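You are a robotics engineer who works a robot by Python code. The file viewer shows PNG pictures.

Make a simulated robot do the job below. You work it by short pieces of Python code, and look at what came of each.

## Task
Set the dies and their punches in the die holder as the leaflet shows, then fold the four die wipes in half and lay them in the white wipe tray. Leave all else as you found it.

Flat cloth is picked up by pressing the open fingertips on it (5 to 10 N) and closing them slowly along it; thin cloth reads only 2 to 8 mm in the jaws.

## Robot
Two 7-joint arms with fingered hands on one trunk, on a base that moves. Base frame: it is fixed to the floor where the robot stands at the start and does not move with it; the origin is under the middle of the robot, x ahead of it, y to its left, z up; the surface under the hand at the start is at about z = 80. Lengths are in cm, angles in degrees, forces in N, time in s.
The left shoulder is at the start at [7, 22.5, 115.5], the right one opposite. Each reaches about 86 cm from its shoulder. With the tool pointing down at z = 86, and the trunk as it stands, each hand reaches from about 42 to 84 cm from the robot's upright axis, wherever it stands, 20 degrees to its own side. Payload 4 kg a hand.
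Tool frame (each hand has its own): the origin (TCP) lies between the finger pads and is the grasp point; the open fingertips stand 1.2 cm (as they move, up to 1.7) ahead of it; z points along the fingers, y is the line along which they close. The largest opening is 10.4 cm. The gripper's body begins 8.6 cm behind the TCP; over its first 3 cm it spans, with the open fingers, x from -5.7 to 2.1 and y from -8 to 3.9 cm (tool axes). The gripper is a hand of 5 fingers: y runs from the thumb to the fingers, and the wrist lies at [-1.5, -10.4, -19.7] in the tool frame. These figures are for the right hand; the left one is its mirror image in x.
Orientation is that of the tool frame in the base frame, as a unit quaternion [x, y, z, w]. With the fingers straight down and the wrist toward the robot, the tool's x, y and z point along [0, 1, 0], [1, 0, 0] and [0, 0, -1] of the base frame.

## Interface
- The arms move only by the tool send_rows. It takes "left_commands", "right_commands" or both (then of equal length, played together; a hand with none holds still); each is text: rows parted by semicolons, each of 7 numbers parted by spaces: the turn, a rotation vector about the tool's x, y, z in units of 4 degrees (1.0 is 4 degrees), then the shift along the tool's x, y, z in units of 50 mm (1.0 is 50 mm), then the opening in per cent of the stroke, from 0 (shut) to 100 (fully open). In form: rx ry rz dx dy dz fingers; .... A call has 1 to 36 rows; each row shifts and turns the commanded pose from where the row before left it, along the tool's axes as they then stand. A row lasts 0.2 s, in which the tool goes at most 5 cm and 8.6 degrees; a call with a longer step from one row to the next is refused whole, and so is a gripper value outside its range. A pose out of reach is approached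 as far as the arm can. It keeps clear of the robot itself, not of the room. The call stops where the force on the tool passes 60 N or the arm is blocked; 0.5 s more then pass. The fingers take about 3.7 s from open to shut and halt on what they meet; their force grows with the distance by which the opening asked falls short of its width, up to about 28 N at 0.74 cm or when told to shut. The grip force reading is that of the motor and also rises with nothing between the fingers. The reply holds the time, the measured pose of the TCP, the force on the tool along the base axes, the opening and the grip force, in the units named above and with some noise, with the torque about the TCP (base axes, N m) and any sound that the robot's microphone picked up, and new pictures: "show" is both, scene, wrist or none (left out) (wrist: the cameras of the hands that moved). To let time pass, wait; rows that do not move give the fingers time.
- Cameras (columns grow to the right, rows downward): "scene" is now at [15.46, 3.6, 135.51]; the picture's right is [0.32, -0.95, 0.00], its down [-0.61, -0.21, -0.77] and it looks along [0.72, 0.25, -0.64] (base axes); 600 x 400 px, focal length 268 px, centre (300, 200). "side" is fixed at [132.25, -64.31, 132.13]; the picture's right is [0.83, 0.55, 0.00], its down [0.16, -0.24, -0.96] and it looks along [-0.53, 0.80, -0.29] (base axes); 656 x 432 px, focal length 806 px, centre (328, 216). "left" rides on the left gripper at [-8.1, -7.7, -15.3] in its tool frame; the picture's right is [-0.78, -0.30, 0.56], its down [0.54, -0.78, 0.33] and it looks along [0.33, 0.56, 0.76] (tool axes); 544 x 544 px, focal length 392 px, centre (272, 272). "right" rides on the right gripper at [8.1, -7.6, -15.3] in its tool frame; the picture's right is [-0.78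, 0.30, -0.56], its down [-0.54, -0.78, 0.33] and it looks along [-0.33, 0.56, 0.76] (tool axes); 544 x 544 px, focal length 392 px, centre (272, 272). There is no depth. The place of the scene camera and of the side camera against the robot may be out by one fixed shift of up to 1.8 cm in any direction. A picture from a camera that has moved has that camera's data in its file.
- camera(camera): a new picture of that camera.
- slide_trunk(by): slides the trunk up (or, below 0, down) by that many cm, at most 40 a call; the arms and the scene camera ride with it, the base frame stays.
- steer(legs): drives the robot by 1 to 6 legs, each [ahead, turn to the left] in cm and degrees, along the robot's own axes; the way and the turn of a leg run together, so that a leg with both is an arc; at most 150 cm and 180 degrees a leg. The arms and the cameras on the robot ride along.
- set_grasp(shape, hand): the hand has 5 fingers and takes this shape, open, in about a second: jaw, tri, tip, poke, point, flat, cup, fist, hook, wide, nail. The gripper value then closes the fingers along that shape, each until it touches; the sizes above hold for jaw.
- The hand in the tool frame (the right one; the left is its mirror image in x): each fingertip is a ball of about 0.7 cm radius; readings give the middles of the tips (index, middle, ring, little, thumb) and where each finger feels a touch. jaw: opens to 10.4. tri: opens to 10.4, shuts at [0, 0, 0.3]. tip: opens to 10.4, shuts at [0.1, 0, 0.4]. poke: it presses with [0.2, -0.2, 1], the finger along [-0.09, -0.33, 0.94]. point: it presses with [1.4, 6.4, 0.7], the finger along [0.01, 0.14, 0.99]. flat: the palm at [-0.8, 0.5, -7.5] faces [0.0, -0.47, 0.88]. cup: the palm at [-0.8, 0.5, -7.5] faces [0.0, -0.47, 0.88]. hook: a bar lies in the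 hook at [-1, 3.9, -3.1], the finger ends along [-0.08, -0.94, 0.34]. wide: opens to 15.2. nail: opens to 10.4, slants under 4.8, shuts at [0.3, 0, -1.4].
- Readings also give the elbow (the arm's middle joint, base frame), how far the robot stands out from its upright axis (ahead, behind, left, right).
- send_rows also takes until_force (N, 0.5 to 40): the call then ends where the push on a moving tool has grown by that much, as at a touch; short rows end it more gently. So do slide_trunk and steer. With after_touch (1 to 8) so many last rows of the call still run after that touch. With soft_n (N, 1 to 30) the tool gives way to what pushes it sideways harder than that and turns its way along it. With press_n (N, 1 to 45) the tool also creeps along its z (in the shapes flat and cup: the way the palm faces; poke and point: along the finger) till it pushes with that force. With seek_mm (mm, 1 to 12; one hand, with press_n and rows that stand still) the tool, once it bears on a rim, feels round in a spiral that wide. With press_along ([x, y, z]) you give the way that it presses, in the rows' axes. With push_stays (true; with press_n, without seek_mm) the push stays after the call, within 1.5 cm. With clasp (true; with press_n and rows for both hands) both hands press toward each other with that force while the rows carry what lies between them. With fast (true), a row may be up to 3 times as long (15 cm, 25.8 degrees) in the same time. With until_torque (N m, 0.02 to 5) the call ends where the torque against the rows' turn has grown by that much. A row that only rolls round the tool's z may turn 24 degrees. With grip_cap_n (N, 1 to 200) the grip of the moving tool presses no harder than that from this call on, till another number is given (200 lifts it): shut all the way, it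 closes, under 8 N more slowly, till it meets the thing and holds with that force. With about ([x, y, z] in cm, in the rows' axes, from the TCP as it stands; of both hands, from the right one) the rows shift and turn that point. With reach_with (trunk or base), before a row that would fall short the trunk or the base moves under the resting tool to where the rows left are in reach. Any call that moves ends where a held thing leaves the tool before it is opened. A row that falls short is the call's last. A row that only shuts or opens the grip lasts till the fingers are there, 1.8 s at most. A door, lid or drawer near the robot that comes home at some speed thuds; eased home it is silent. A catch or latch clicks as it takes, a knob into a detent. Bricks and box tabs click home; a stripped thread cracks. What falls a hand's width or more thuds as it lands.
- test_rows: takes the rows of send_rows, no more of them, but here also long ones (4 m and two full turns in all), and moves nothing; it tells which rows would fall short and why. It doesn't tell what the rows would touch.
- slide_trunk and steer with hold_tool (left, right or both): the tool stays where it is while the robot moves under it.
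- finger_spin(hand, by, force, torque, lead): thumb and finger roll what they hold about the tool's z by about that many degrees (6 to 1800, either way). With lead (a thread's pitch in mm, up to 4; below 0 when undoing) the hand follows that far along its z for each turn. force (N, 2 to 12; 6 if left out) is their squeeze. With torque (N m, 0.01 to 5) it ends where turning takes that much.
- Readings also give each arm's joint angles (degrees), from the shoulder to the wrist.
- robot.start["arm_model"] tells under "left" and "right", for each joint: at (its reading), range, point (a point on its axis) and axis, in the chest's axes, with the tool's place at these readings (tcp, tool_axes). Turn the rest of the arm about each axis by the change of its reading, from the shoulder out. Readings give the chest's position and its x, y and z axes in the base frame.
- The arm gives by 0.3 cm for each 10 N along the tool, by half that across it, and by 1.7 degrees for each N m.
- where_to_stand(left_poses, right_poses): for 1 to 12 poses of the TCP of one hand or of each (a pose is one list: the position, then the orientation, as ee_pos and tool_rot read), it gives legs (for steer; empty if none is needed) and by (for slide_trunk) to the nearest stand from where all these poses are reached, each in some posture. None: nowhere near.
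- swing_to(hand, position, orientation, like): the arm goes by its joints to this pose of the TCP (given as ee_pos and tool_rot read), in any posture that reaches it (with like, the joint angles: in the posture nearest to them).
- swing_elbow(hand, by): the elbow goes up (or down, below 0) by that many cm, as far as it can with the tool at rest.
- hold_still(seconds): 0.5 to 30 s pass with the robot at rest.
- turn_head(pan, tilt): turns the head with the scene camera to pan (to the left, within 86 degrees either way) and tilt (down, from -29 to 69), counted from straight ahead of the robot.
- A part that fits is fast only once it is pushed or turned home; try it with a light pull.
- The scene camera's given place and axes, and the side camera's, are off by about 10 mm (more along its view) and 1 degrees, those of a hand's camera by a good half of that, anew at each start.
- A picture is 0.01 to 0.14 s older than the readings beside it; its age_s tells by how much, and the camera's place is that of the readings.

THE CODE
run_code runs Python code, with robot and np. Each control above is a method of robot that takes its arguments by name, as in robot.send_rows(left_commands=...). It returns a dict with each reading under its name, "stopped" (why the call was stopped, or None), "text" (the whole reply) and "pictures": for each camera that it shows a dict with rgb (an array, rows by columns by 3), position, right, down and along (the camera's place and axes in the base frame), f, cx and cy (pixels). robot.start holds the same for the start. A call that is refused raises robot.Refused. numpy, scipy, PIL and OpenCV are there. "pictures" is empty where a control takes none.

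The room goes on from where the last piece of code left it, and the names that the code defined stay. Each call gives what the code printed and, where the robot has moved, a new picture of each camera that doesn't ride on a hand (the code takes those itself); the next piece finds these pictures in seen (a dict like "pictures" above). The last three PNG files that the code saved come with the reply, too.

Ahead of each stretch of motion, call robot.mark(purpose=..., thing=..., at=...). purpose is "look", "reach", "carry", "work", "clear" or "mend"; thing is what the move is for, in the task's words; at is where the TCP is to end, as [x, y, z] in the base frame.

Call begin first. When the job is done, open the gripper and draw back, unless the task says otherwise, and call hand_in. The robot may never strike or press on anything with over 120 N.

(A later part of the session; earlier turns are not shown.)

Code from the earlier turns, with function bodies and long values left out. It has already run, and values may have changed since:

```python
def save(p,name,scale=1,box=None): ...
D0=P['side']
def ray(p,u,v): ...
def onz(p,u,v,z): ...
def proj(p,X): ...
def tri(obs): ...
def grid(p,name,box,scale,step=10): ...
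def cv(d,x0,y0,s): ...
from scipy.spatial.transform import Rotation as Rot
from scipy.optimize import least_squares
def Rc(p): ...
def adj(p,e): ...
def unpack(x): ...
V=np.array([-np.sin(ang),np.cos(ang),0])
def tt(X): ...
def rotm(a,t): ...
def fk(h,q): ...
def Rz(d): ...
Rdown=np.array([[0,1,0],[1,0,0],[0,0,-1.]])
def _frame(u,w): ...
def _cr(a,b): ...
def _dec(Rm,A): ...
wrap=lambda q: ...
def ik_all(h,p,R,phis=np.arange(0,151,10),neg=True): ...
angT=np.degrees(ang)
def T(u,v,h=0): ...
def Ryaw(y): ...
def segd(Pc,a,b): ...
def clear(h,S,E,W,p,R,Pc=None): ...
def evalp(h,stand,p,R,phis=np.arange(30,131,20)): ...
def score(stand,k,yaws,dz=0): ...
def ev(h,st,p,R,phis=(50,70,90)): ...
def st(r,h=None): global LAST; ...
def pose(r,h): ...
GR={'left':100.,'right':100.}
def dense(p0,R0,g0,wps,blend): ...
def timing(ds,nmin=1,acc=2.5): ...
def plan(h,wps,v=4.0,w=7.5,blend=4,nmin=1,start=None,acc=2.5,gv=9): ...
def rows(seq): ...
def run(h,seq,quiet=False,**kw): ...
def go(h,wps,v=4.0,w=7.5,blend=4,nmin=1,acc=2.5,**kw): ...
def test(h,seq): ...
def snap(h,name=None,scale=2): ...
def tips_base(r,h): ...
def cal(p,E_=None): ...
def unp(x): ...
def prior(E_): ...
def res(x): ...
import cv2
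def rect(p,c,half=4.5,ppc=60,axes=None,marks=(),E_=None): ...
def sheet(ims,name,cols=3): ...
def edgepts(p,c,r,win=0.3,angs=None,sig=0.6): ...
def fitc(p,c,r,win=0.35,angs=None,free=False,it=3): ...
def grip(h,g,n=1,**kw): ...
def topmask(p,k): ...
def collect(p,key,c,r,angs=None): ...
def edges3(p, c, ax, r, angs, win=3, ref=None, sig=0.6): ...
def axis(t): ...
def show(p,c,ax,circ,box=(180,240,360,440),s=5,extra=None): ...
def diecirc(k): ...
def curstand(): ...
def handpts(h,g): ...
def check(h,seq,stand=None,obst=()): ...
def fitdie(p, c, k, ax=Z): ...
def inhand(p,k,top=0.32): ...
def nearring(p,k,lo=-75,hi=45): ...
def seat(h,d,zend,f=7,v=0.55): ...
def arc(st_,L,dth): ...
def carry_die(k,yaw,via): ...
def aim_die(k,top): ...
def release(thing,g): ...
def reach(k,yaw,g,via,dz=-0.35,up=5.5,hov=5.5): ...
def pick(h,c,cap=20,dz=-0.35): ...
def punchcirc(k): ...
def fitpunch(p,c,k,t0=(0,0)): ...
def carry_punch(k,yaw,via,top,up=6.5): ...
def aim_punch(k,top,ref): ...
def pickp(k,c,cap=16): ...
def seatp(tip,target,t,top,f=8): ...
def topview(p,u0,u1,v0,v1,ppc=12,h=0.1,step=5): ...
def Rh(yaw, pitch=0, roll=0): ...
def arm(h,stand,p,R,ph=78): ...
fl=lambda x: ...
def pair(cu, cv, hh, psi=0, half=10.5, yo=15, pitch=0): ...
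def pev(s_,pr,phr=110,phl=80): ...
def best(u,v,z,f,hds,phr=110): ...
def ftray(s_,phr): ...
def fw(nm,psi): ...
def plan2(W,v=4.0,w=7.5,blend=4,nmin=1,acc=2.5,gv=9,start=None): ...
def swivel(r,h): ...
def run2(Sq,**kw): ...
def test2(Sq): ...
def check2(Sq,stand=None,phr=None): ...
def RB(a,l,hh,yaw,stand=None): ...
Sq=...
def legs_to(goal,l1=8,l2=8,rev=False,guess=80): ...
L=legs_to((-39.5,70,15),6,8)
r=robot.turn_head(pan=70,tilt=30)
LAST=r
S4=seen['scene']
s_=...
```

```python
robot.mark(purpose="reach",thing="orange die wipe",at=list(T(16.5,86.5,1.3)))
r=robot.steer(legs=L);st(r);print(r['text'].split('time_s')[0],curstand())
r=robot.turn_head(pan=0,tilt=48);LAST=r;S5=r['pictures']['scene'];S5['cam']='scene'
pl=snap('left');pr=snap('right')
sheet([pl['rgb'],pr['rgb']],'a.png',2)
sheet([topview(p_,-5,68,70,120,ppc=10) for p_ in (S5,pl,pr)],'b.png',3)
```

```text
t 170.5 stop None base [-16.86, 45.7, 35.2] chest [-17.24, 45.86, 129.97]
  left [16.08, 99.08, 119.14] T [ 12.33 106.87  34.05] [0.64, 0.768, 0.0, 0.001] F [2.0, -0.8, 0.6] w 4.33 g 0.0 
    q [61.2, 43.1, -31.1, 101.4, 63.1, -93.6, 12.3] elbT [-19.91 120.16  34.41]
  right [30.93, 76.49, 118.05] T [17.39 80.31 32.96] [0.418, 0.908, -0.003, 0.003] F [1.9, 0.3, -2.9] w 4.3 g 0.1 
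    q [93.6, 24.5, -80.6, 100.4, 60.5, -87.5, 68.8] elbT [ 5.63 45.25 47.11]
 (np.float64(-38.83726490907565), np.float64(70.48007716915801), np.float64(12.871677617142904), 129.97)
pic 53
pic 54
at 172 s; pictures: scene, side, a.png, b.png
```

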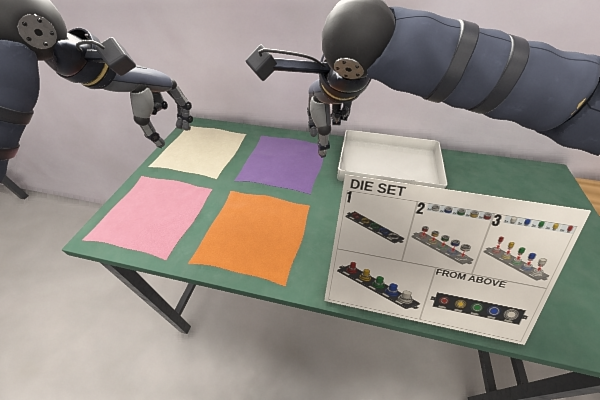

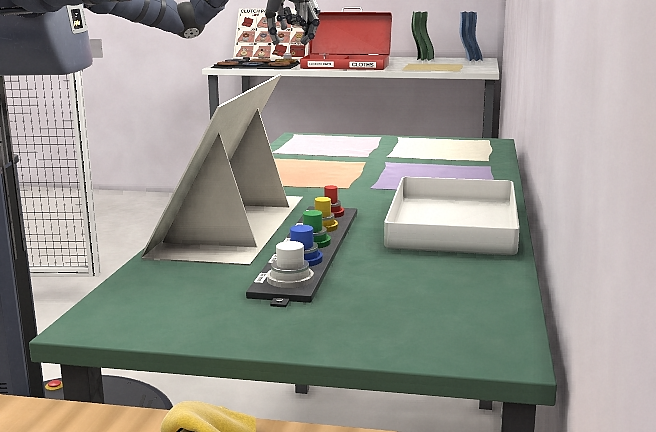

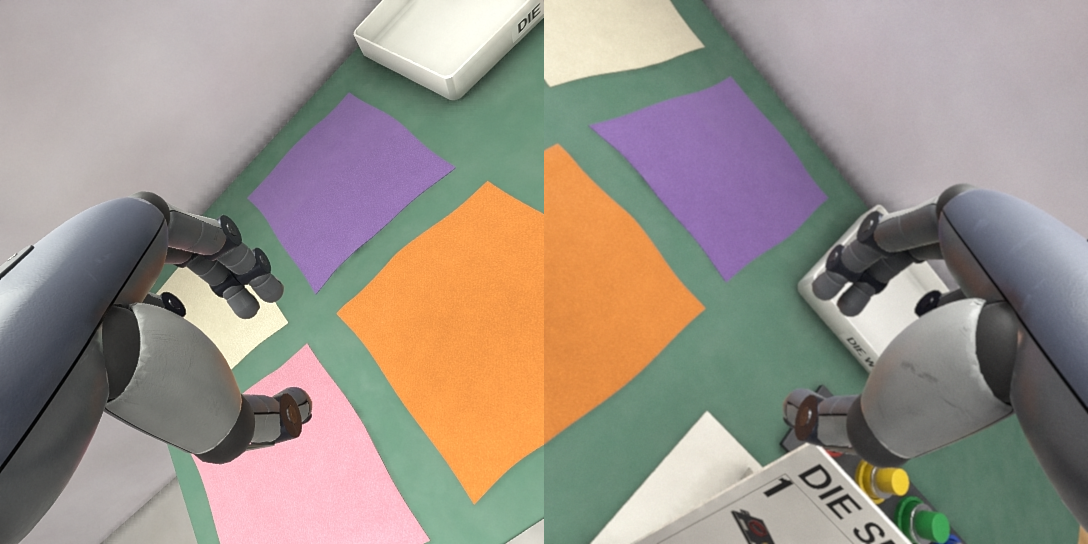

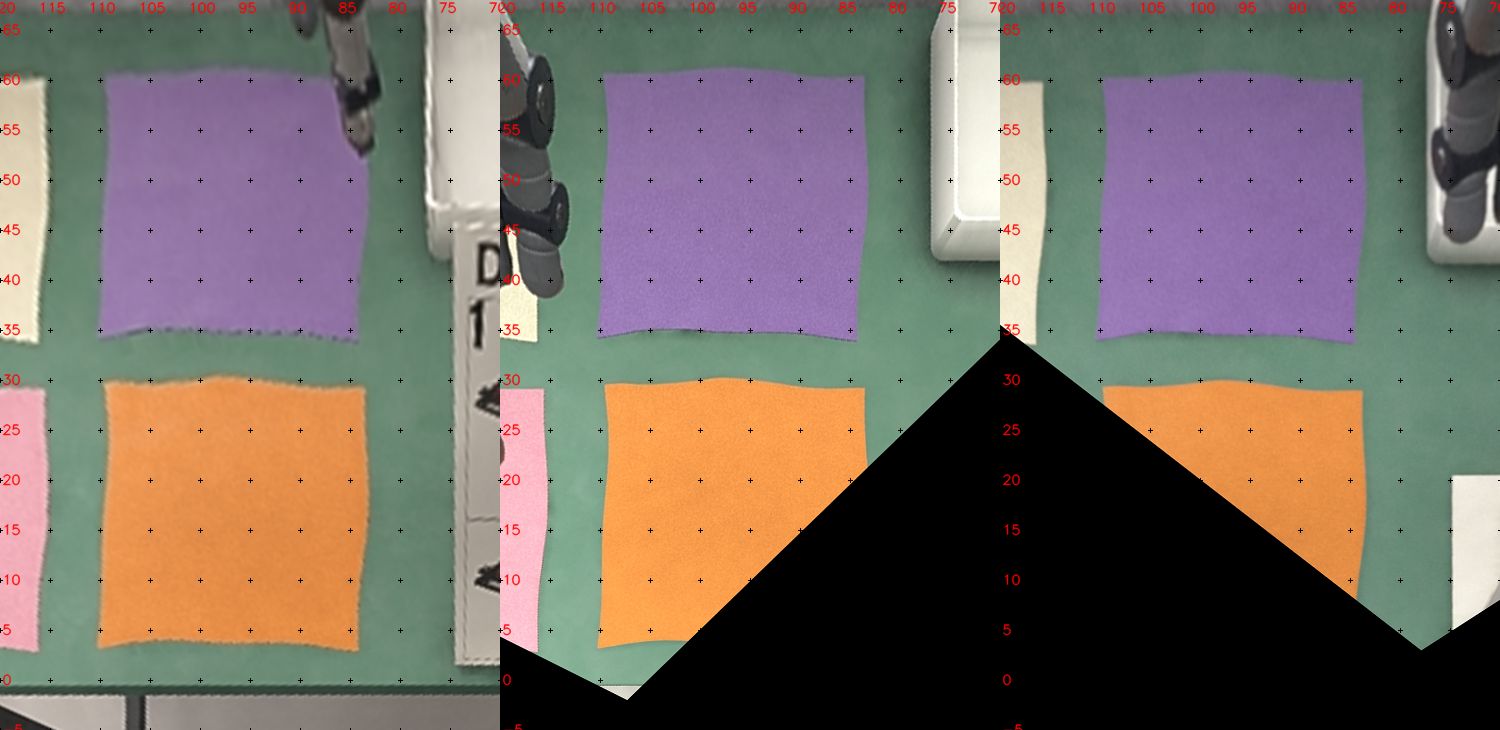

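```python
def onv(p,u,v,vv):
    o,d=ray(cal(p),u,v);s_=(vv-tt(o)[1])/(d@V);return tt(o+d*s_)
D1=seen['side'];D1['cam']='side'
print('column front',onv(D1,17,200,64),onv(D1,36,330,64),'torso',onv(D1,92,66,62),onv(D1,80,73,62))
save(D1,'c.png',3,(0,0,200,432))
goal={'right':(T(16.3,86.1,1.9),Rh(15)),'left':(T(16.7,107.1,1.9),Rh(-15))}
Sq=plan2({'right':[(T(16.3,87,20),Rh(15),42),(*goal['right'],42)],'left':[(T(15.5,107.8,20),Rh(-15),42),(*goal['left'],42)]},v=3.6,blend=6,acc=4)
check2(Sq);test2(Sq)
```

```text
column front [-40.11  64.    -0.14] [-39.39  64.   -30.75] torso [-18.87  62.    29.  ] [-21.58  62.    27.58]
right phi 85 reach max 51.8 margin 27 arm clear 3.7 hand clear (2.9, 13)
left phi 48 reach max 52.7 margin 21 arm clear 28.5 hand clear (22.8, 13)
hand-hand 3.2 rows 14
every row is in reach
at 172 s; pictures: scene, side, c.png
```

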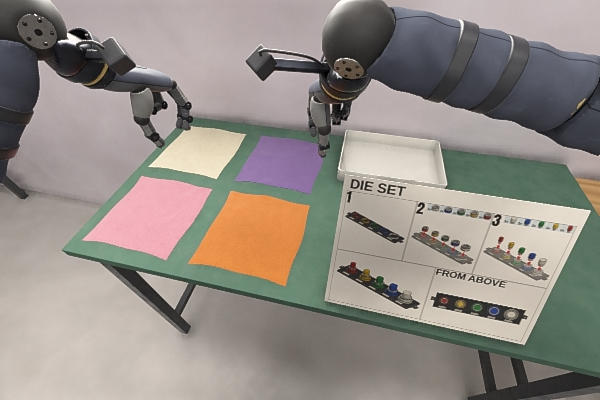

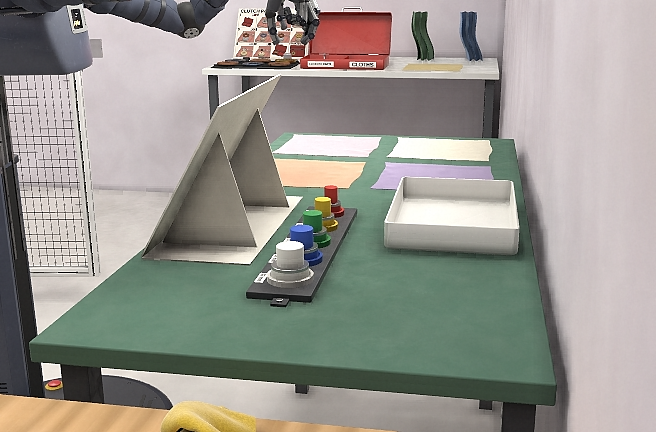

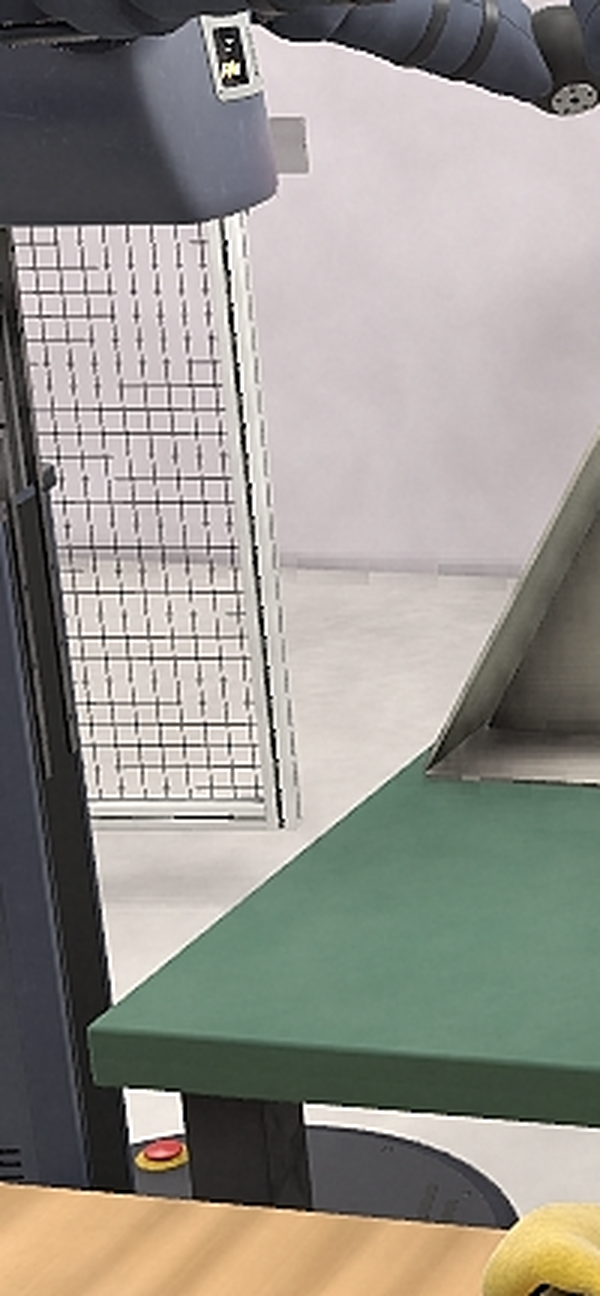

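```python
goal={'right':(T(16.3,86.2,1.9),Rh(11)),'left':(T(16.7,107.1,1.9),Rh(-19))}
Sq=plan2({'right':[(T(16.3,87.3,20),Rh(11),42),(*goal['right'],42)],'left':[(T(15.5,108.2,20),Rh(-19),42),(*goal['left'],42)]},v=3.6,blend=6,acc=4)
check2(Sq)
r=run2(Sq)
pl=snap('left');pr=snap('right')
sheet([pl['rgb'],pr['rgb']],'a.png',2);print(r['left_fingertips'],r['right_fingertips'])
```

```text
right phi 85 reach max 52.1 margin 27 arm clear 4.1 hand clear (3.4, 13)
left phi 48 reach max 53.2 margin 21 arm clear 28.8 hand clear (23.5, 14)
hand-hand 3.2 rows 14
t 175.6 stop None base [-16.86, 45.7, 35.3] chest [-17.2, 45.85, 130.0]
  left [20.08, 100.99, 86.98] T [ 16.76 107.1    1.89] [0.683, 0.73, -0.001, 0.001] F [1.0, -0.8, 2.0] w 4.33 g 0.0 
    q [35.9, 33.6, -38.3, 74.9, 53.9, -53.8, -13.6] elbT [-23.57 114.75  23.01]
  right [27.65, 81.57, 87.02] T [16.31 86.26  1.93] [0.473, 0.881, -0.003, 0.001] F [0.8, 0.0, -1.1] w 4.3 g 0.1 
    q [66.8, 9.1, -100.1, 78.2, 30.5, -68.2, 89.7] elbT [ 3.02 53.59 31.62]
    right rows 14 err [-0.01  0.06  0.03] [-0.36  0.06  0.  ] swivel,clear (86, 4.2)
    left rows 14 err [ 0.06  0.02 -0.01] [-0.16 -0.    0.28] swivel,clear (53, 33.5)
pic 55
pic 56
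[[-0.84, 2.91, 0.35], [0.91, 2.89, 0.35], [2.47, -0.67, -5.49], [3.68, -0.82, -6.18], [-0.04, -3.02, 0.36]] [[0.91, 2.87, 0.39], [-0.81, 2.91, 0.44], [-2.53, -0.72, -5.6], [-3.64, -0.75, -6.21], [-0.01, -2.96, 0.34]]
at 176 s; pictures: scene, side, a.png
```

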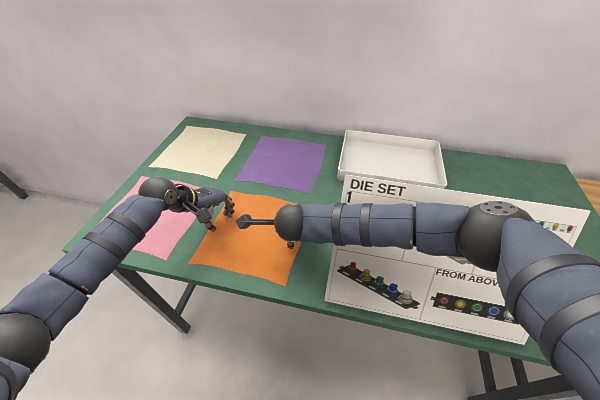

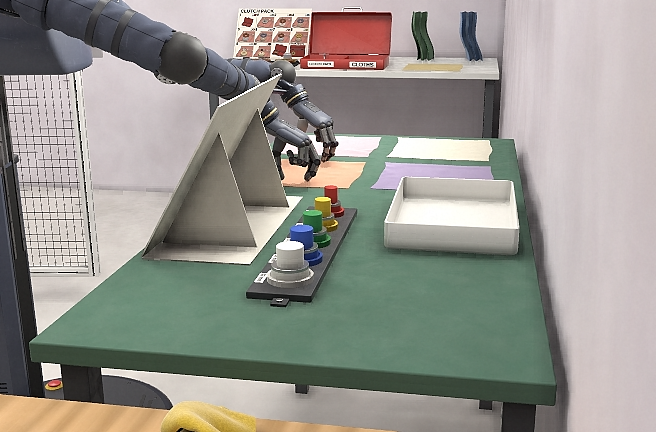

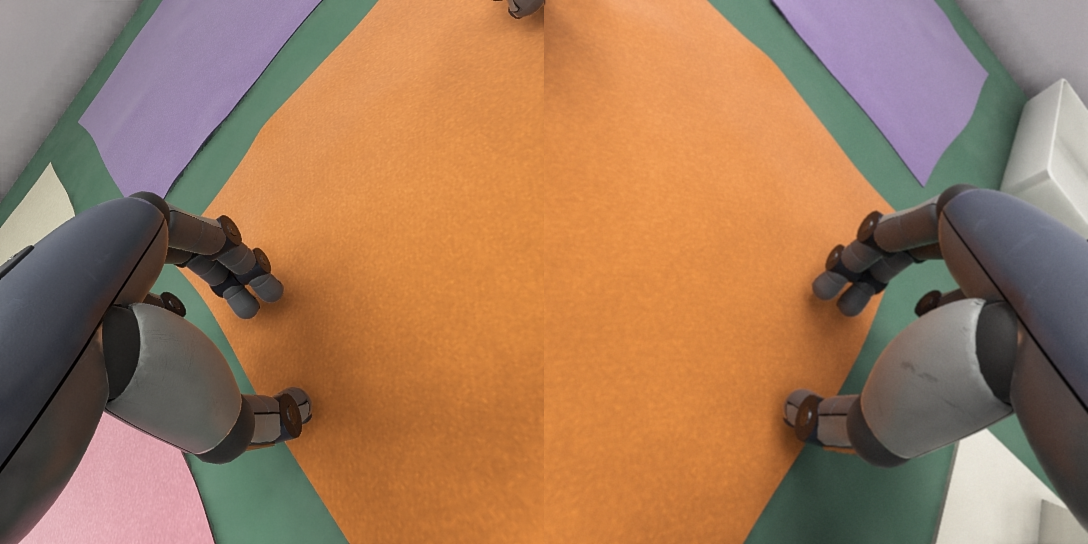

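```python
def pinch(g0=42,n0=6,n1=10,n2=3,press=7):
    gs=[g0]*n0+list(np.linspace(g0,0,n1+1)[1:])+[0]*n2
    t='; '.join('0 0 0 0 0 0 %.1f'%g for g in gs)
    r=robot.send_rows(left_commands=t,right_commands=t,press_n=press,grip_cap_n=200);GR['left']=GR['right']=0;st(r)
    print(r['text'].split('time_s')[0]);print(r['left_fingertips'],r['right_fingertips'])
    for ln in r['text'].split('\n'):
        if 'sound' in ln or 'touch' in ln or 'heard' in ln: print('    ',ln)
    return r
def both(name='a.png'):
    pl=snap('left');pr=snap('right');sheet([pl['rgb'],pr['rgb']],name,2);return pl,pr
robot.mark(purpose="work",thing="orange die wipe",at=list(T(16.3,86.2,1.2)))
r=pinch();pl,pr=both()
sheet([cv2.resize(p_['rgb'][220:460,150:390],None,fx=3,fy=3,interpolation=cv2.INTER_CUBIC) for p_ in(pl,pr)],'b.png',2)
```

```text
t 177.9 stop stopped in row 7 (right hand): the held thing left the tool; the commanded pose is now the measured one base [-16.87, 45.7, 35.3] chest [-17.21, 45.82, 129.99]
  left [20.23, 100.99, 86.29] T [ 16.9  107.04   1.2 ] [0.683, 0.73, 0.003, 0.004] F [0.3, -1.1, 2.6] w 3.67 g 0.0 
    q [35.5, 33.1, -38.3, 73.8, 54.0, -52.4, -14.5] elbT [-23.59 114.43  22.81]
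  right [27.82, 81.8, 86.25] T [16.56 86.41  1.16] [0.473, 0.881, 0.003, 0.001] F [1.7, 2.1, -0.3] w 3.89 g 0.0 
    q [65.8, 8.7, -100.1, 76.7, 29.1, -67.0, 89.9] elbT [ 2.79 53.79 31.11]

[[-0.78, 2.68, 0.39], [0.9, 2.61, 0.4], [2.53, -0.76, -5.63], [3.68, -0.82, -6.18], [-0.06, -2.5, 0.21]] [[0.95, 2.83, 0.33], [-0.88, 2.56, 0.36], [-2.53, -0.72, -5.6], [-3.65, -0.95, -6.18], [-0.03, -2.58, 0.25]]
pic 57
pic 58
at 178 s; pictures: scene, side, a.png, b.png
```

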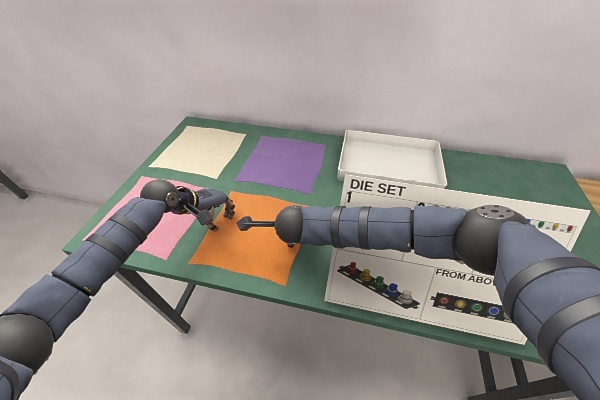

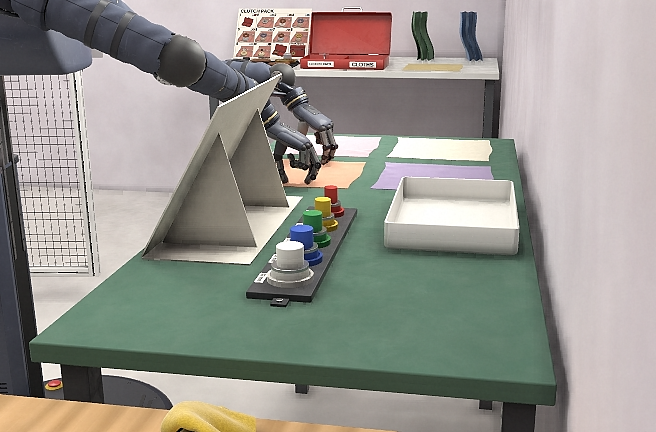

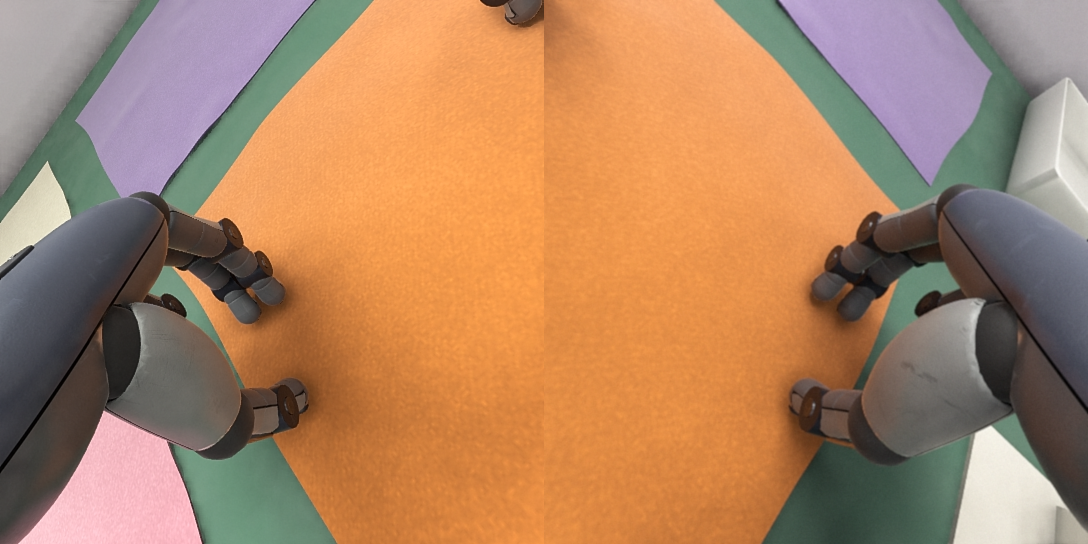

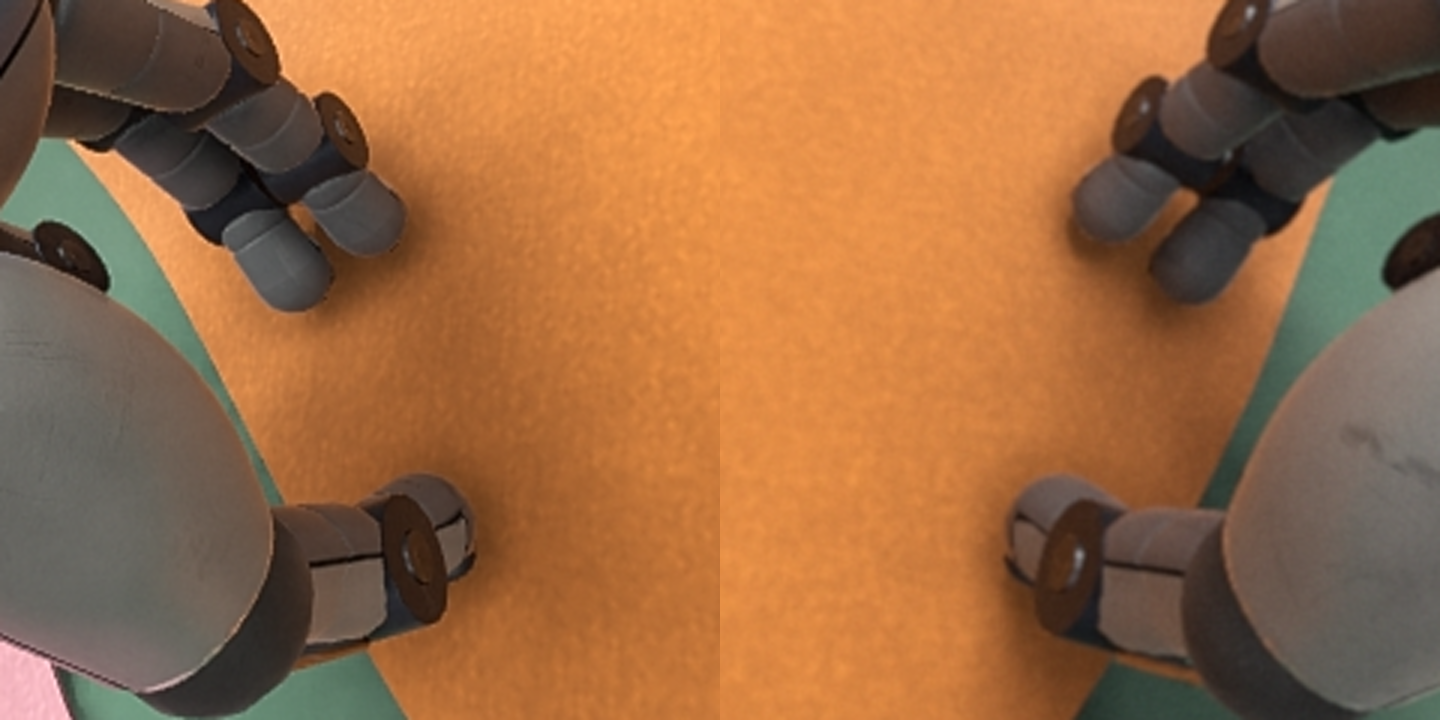

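```python
r=pinch(g0=36,n0=3,n1=9,n2=3);pl,pr=both()
sheet([cv2.resize(p_['rgb'][220:460,150:390],None,fx=3,fy=3,interpolation=cv2.INTER_CUBIC) for p_ in(pl,pr)],'b.png',2)
```

```text
t 181.4 stop stopped in row 6 (left hand): the held thing left the tool; the commanded pose is now the measured one base [-16.87, 45.7, 35.3] chest [-17.29, 45.79, 129.99]
  left [20.31, 100.91, 86.28] T [ 16.94 106.94   1.19] [0.683, 0.73, 0.003, 0.005] F [0.4, -0.8, 4.2] w 2.16 g 0.0 
    q [35.5, 32.9, -38.2, 73.6, 54.0, -52.3, -14.5] elbT [-23.5  114.39  22.71]
  right [27.84, 82.0, 86.25] T [16.65 86.58  1.16] [0.473, 0.881, 0.007, 0.001] F [1.4, 0.0, 0.3] w 2.14 g 0.1 
    q [65.5, 8.5, -99.9, 76.3, 28.6, -66.7, 90.0] elbT [ 2.73 53.92 30.91]

[[-0.95, 1.93, 0.46], [0.95, 1.74, 0.39], [2.53, -0.76, -5.63], [3.68, -0.82, -6.18], [0.0, -1.81, 0.26]] [[0.89, 2.03, 0.46], [-0.85, 1.86, 0.46], [-2.51, -0.6, -5.42], [-3.67, -0.91, -6.29], [0.0, -1.67, 0.21]]
pic 59
pic 60
at 181 s; pictures: scene, side, a.png, b.png
```

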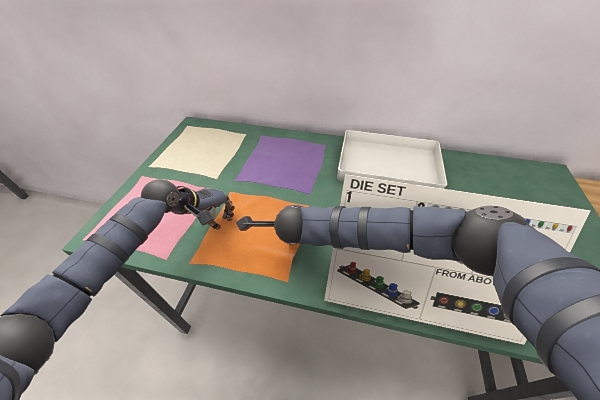

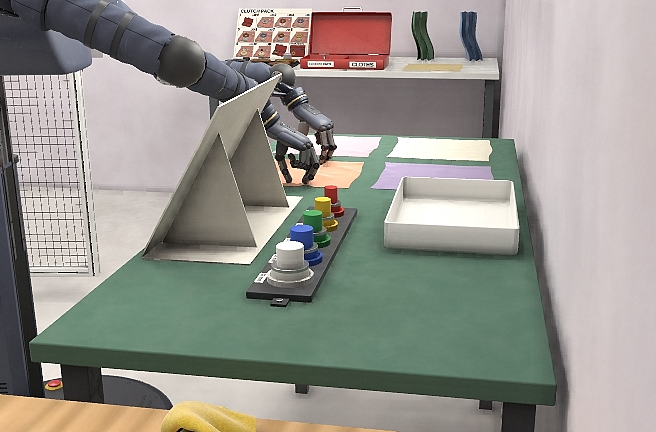

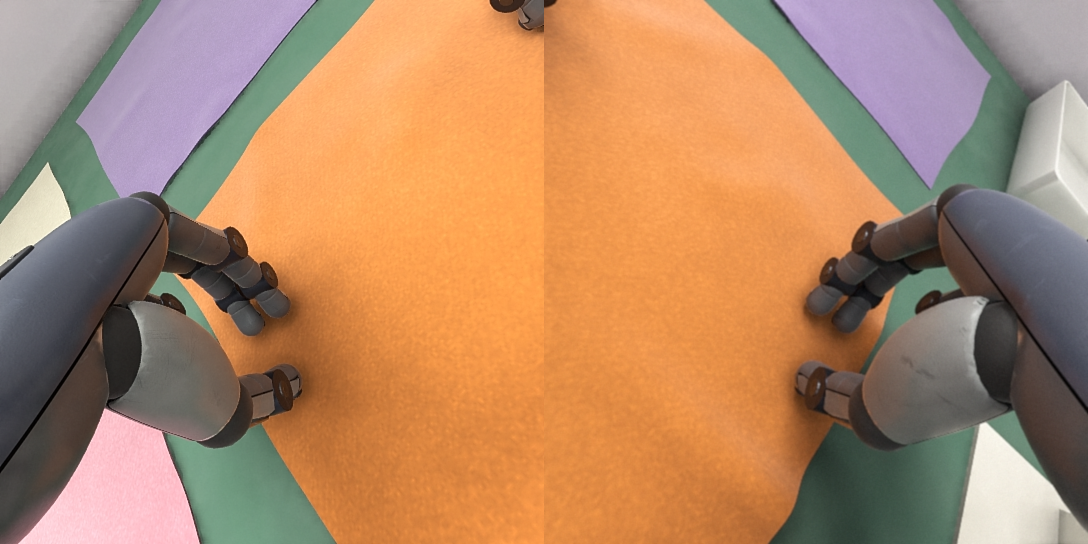

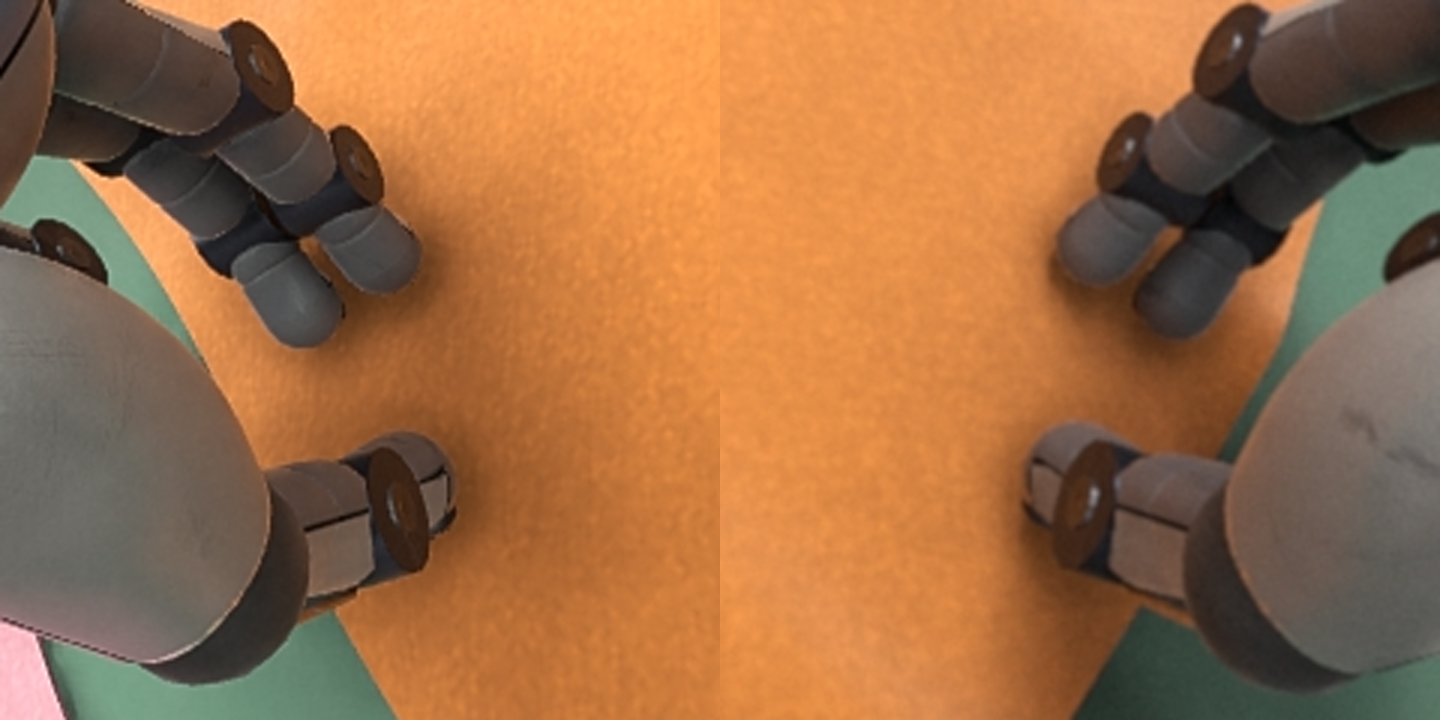

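```python
t='0 0 0 0 0 0 0; 0 0 0 0 0 0 0; 0 0 0 0 0 0 0'
r=robot.send_rows(left_commands=t,right_commands=t,press_n=7);st(r);print(r['text'])
pl,pr=both()
sheet([cv2.resize(p_['rgb'][220:460,150:390],None,fx=3,fy=3,interpolation=cv2.INTER_CUBIC) for p_ in(pl,pr)],'b.png',2)
```

```text
t 187.2 stop None base [-16.86, 45.7, 35.3] chest [-17.43, 45.66, 130.0]
  left [20.19, 100.91, 86.21] T [ 16.83 106.98   1.12] [0.683, 0.73, 0.003, 0.004] F [-0.7, -1.4, 6.8] w 0.0 g 28.2 
    q [35.6, 32.8, -38.3, 73.2, 54.0, -52.2, -14.8] elbT [-23.44 114.26  22.71]
  right [27.75, 82.07, 86.05] T [16.59 86.68  0.96] [0.473, 0.881, 0.009, 0.0] F [1.0, -1.2, 6.6] w 0.0 g 28.0 
    q [65.0, 8.2, -99.7, 75.6, 28.2, -66.3, 89.8] elbT [ 2.64 53.96 30.71]
time_s: 187.2
left_ee_pos: [20.19, 100.91, 86.21]
left_tool_rot: [0.683, 0.73, 0.003, 0.004]
left_wrist_force: [-0.7, -1.4, 6.8]
left_mean force: [-1.08, -1.52, 7.38]
left_torque: [0.46, 0.5, 0.2]
left_gripper_width: 0.0
left_grip_force: 28.2
left_shape: tri
left_fingertips: [[-0.76, 0.65, 0.23], [0.86, 0.02, 0.22], [2.47, -0.44, -6.59], [3.73, -0.54, -6.96], [-0.14, 0.03, 0.27]]
left_joint angles: [35.6, 32.8, -38.3, 73.2, 54.0, -52.2, -14.8]
left_elbow: [-19.8, 92.2, 107.8]
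right_ee_pos: [27.75, 82.07, 86.05]
right_tool_rot: [0.473, 0.881, 0.009, 0.0]
right_wrist_force: [1.0, -1.2, 6.6]
right_mean force: [0.8, -1.06, 6.8]
right_torque: [0.18, 0.4, 0.28]
right_gripper_width: 0.0
right_grip_force: 28.0
right_shape: tri
right_fingertips: [[0.86, -0.18, 0.17], [-0.92, -0.21, 0.09], [-2.47, -0.36, -6.5], [-3.72, -0.54, -7.03], [-0.1, -0.45, 0.12]]
right_joint angles: [65.0, 8.2, -99.7, 75.6, 28.2, -66.3, 89.8]
right_elbow: [27.4, 46.5, 115.8]
left joints allow a turn about the tool's z of: [60.0, -140.0]
right joints allow a turn about the tool's z of: [60.0, -50.0]
trunk travel left (down, up): [-79.5, 14.5]
robot x, y, heading: [-16.86, 45.7, 35.3]
stands out: [68.0, 27.0, 47.0, 32.0]
chest position: [-17.43, 45.66, 130.0]
chest axes: [[0.8145, 0.5801, 0.0022], [-0.5801, 0.8145, 0.0], [-0.0018, -0.0013, 1.0]]
head pan, tilt: [0.0, 48.1]
pic 61
pic 62
at 187 s; pictures: scene, side, a.png, b.png
```

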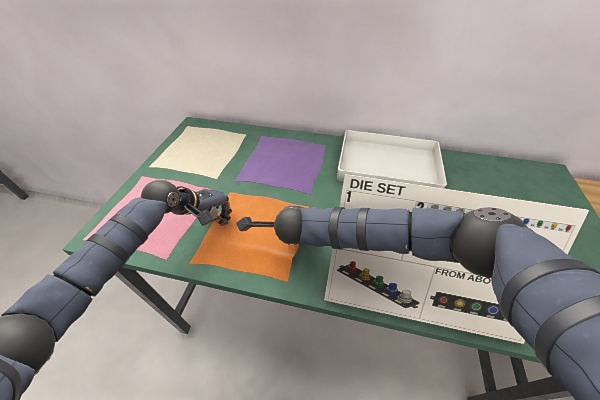

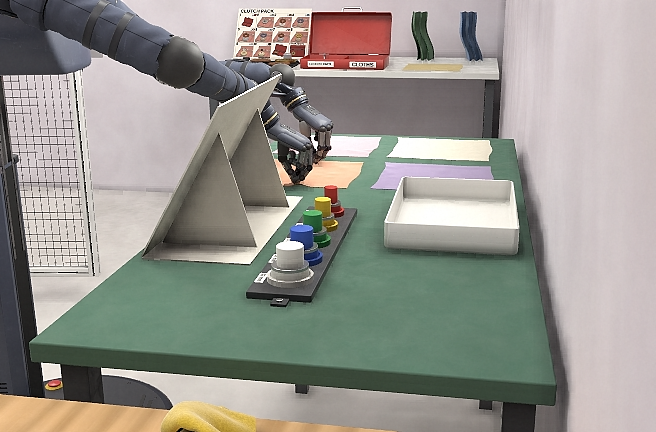

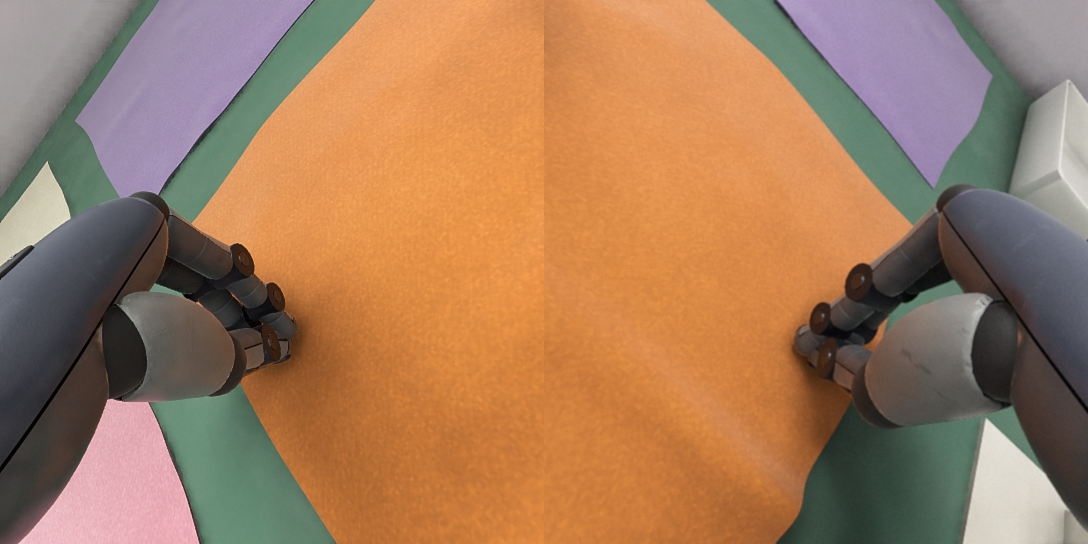

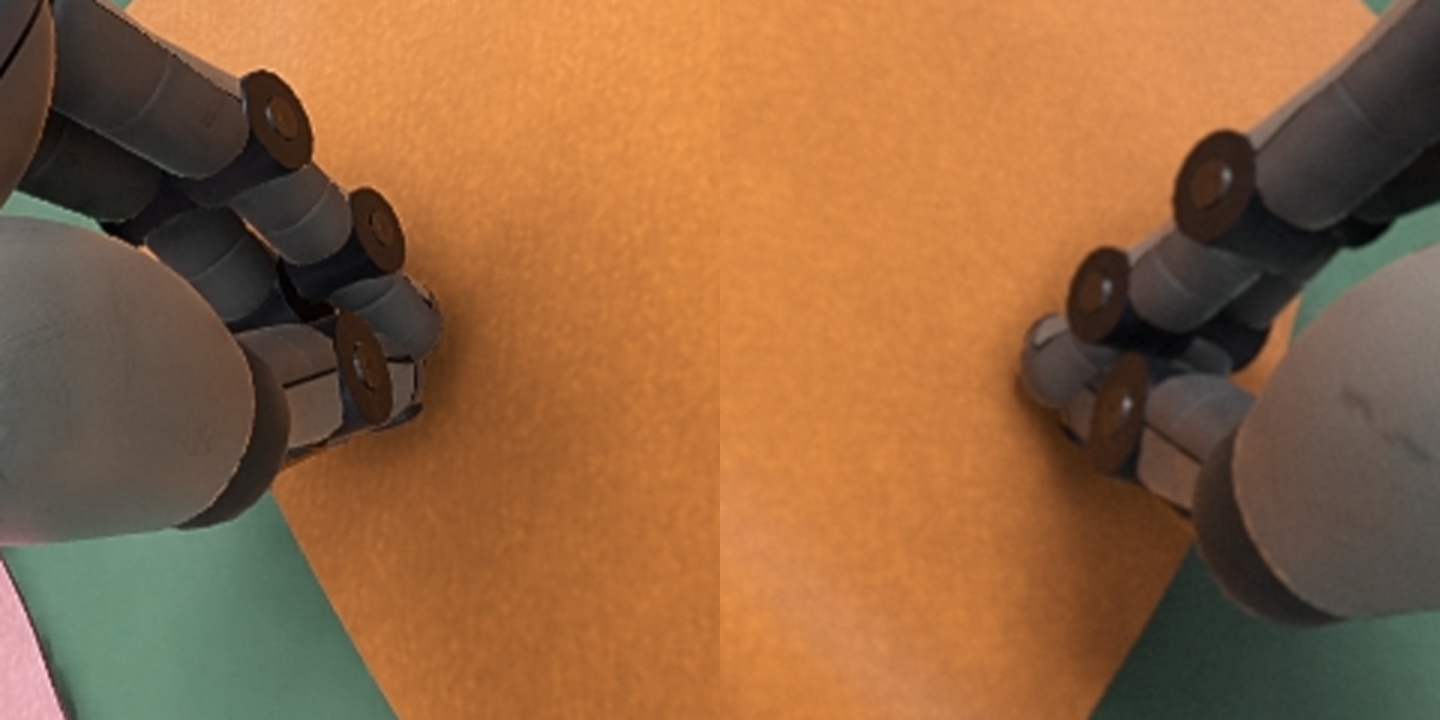

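```python
Sq=plan2({h:[(pose(LAST,h)[0]+[0,0,3],)] for h in('right','left')},v=1.2,acc=1.5)
r=run2(Sq);pl,pr=both()
S6=robot.camera(camera='scene')['pictures']['scene'];S6['cam']='scene'
sheet([topview(p_,-3,35,75,118,ppc=12) for p_ in (S6,pl,pr)],'b.png',3)
```

```text
t 188.7 stop None base [-16.86, 45.7, 35.3] chest [-17.22, 45.83, 130.0]
  left [20.4, 100.95, 88.95] T [ 17.04 106.94   3.86] [0.683, 0.73, 0.003, 0.005] F [2.3, -0.6, 0.1] w 0.0 g 3.1 
    q [36.7, 34.3, -37.6, 77.2, 53.9, -55.7, -12.2] elbT [-23.45 115.02  23.41]
  right [27.86, 82.0, 88.54] T [16.67 86.58  3.45] [0.473, 0.881, 0.007, 0.001] F [-0.3, 1.1, -3.7] w 0.0 g 4.7 
    q [66.9, 9.6, -98.0, 79.5, 29.8, -69.6, 88.8] elbT [ 3.13 53.33 31.81]
    right rows 5 err [ 0.11 -0.07 -0.51] [-0.26  0.01 -0.  ] swivel,clear (84, 4.7)
    left rows 5 err [ 0.21  0.04 -0.26] [-0.08 -0.08 -0.  ] swivel,clear (52, 33.5)
pic 63
pic 64
at 189 s; pictures: scene, side, a.png, b.png
```

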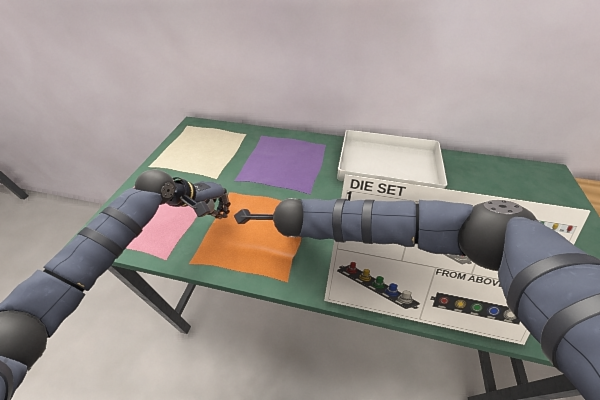

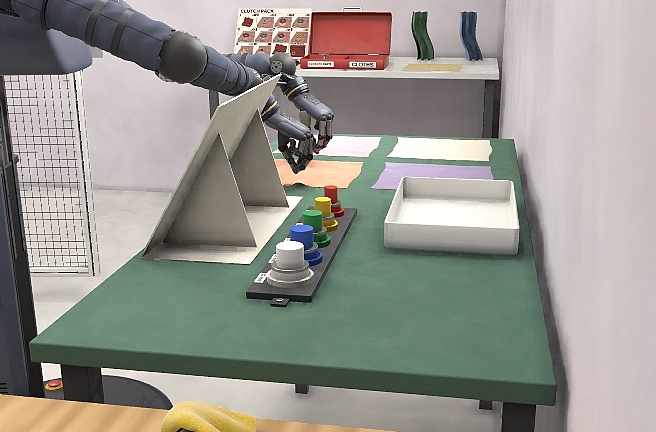

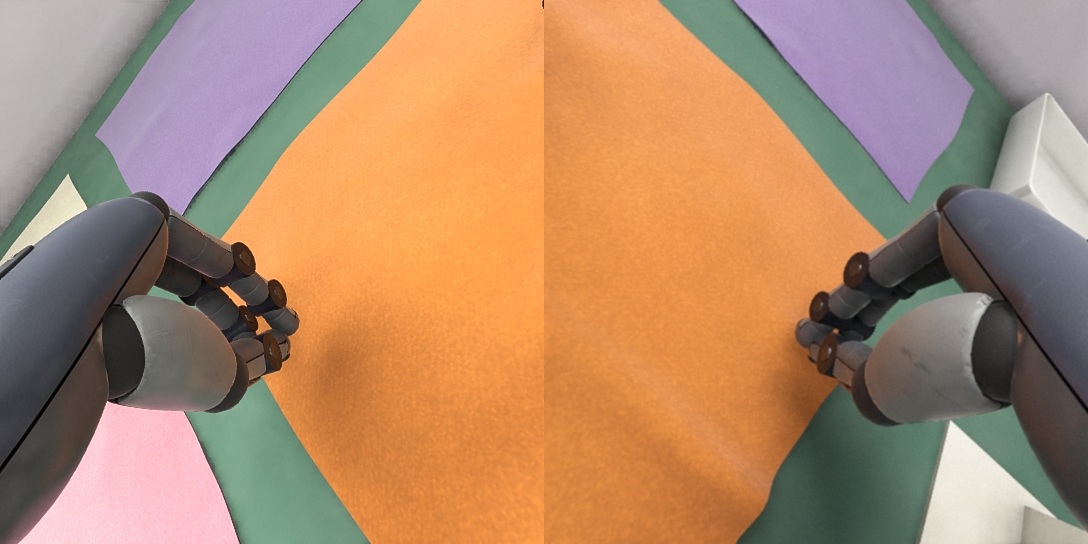

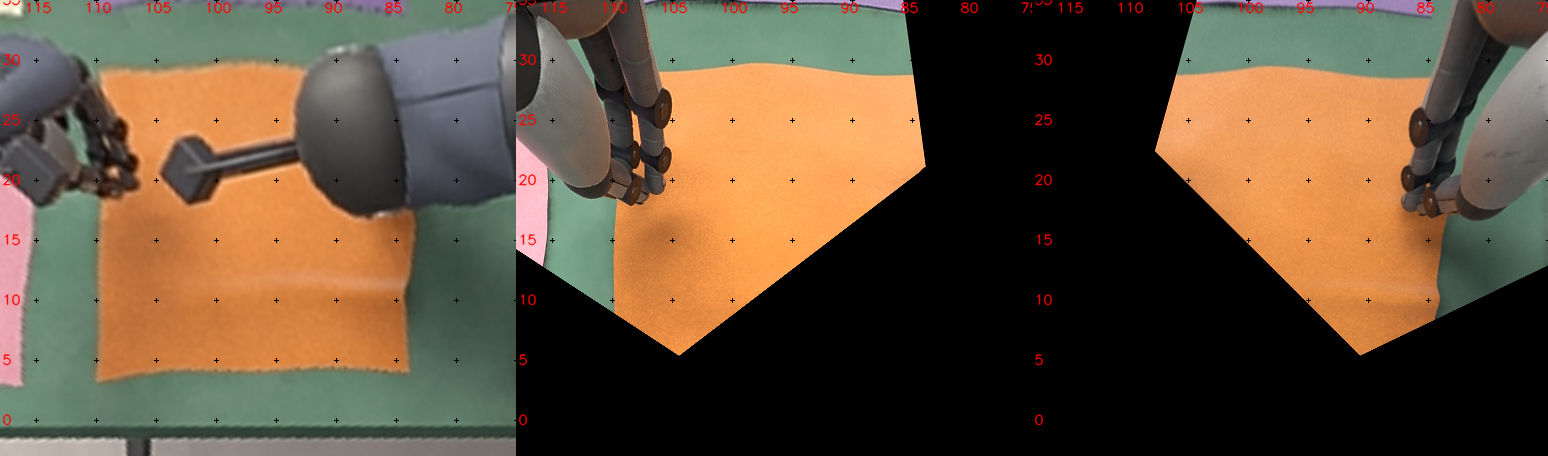

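```python
robot.mark(purpose="mend",thing="orange die wipe",at=list(T(15.8,86.9,1.2)))
r=robot.set_grasp(shape='jaw',hand='right');r=robot.set_grasp(shape='jaw',hand='left');st(r);GR['left']=GR['right']=100
def handpts(h,g):
    sx=1 if h=='right' else -1;yo=g/100*5.2+0.7
    L=[(0.6,yo,0.3,.8),(-1.1,yo,.3,.8),(0,-yo,.3,.9),(1.2,yo+0.6,-2.5,1),(-1.2,yo+.6,-2.5,1),(1.2,yo*0.5+3,-5,1.2),(-1.2,yo*.5+3,-5,1.2),(1,2.5,-9,1.5),(-4.3,2.5,-8,1.5),(-4.3,yo,-1.5,.8),(0,-yo*.7-1.2,-5,1.6),(-1.5,-2,-11,4.2),(-1.5,-6,-15,4.5),(-1.5,-10.4,-19.7,5),(8.6,-8.4,-16.4,2.8),(-2.8,yo,0,.8)]
    L=np.array(L);L[:,0]*=sx;return L
def Rp(h,yo=6,ro=5,pitch=0,psi=0):
    sg=1 if h=='right' else -1
    return Rz(psi)@Rz(angT)@Rot.from_euler('y',-pitch,degrees=True).as_matrix()@Rot.from_euler('x',sg*ro,degrees=True).as_matrix()@Rz(sg*yo)@Rdown
Sq=plan2({'right':[(T(15.8,86.8,1.7),Rp('right'),92)],'left':[(T(16.3,106.4,1.7),Rp('left'),92)]},v=1.5,w=4,acc=2)
check2(Sq);test2(Sq)
```

```text
t 190.5 stop None base [-16.86, 45.7, 35.3] chest [-17.2, 45.84, 130.0]
  left [20.42, 100.95, 88.89] T [ 17.06 106.93   3.8 ] [0.683, 0.73, 0.003, 0.005] F [2.3, -0.6, 0.1] w 9.68 g 0.1 
    q [36.7, 34.2, -37.6, 77.1, 53.9, -55.7, -12.3] elbT [-23.45 115.02  23.41]
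  right [27.9, 82.03, 88.5] T [16.72 86.59  3.41] [0.473, 0.881, 0.006, 0.001] F [-0.3, 1.1, -3.7] w 9.7 g 0.0 
    q [66.9, 9.5, -98.0, 79.4, 29.8, -69.5, 88.7] elbT [ 3.17 53.42 31.81]
right phi 85 reach max 51.8 margin 32 arm clear 4.4 hand clear (3.2, 6)
left phi 52 reach max 52.6 margin 57 arm clear 28.7 hand clear (22.1, 6)
hand-hand 1.6 rows 6
every row is in reach
at 191 s; pictures: scene, side
```

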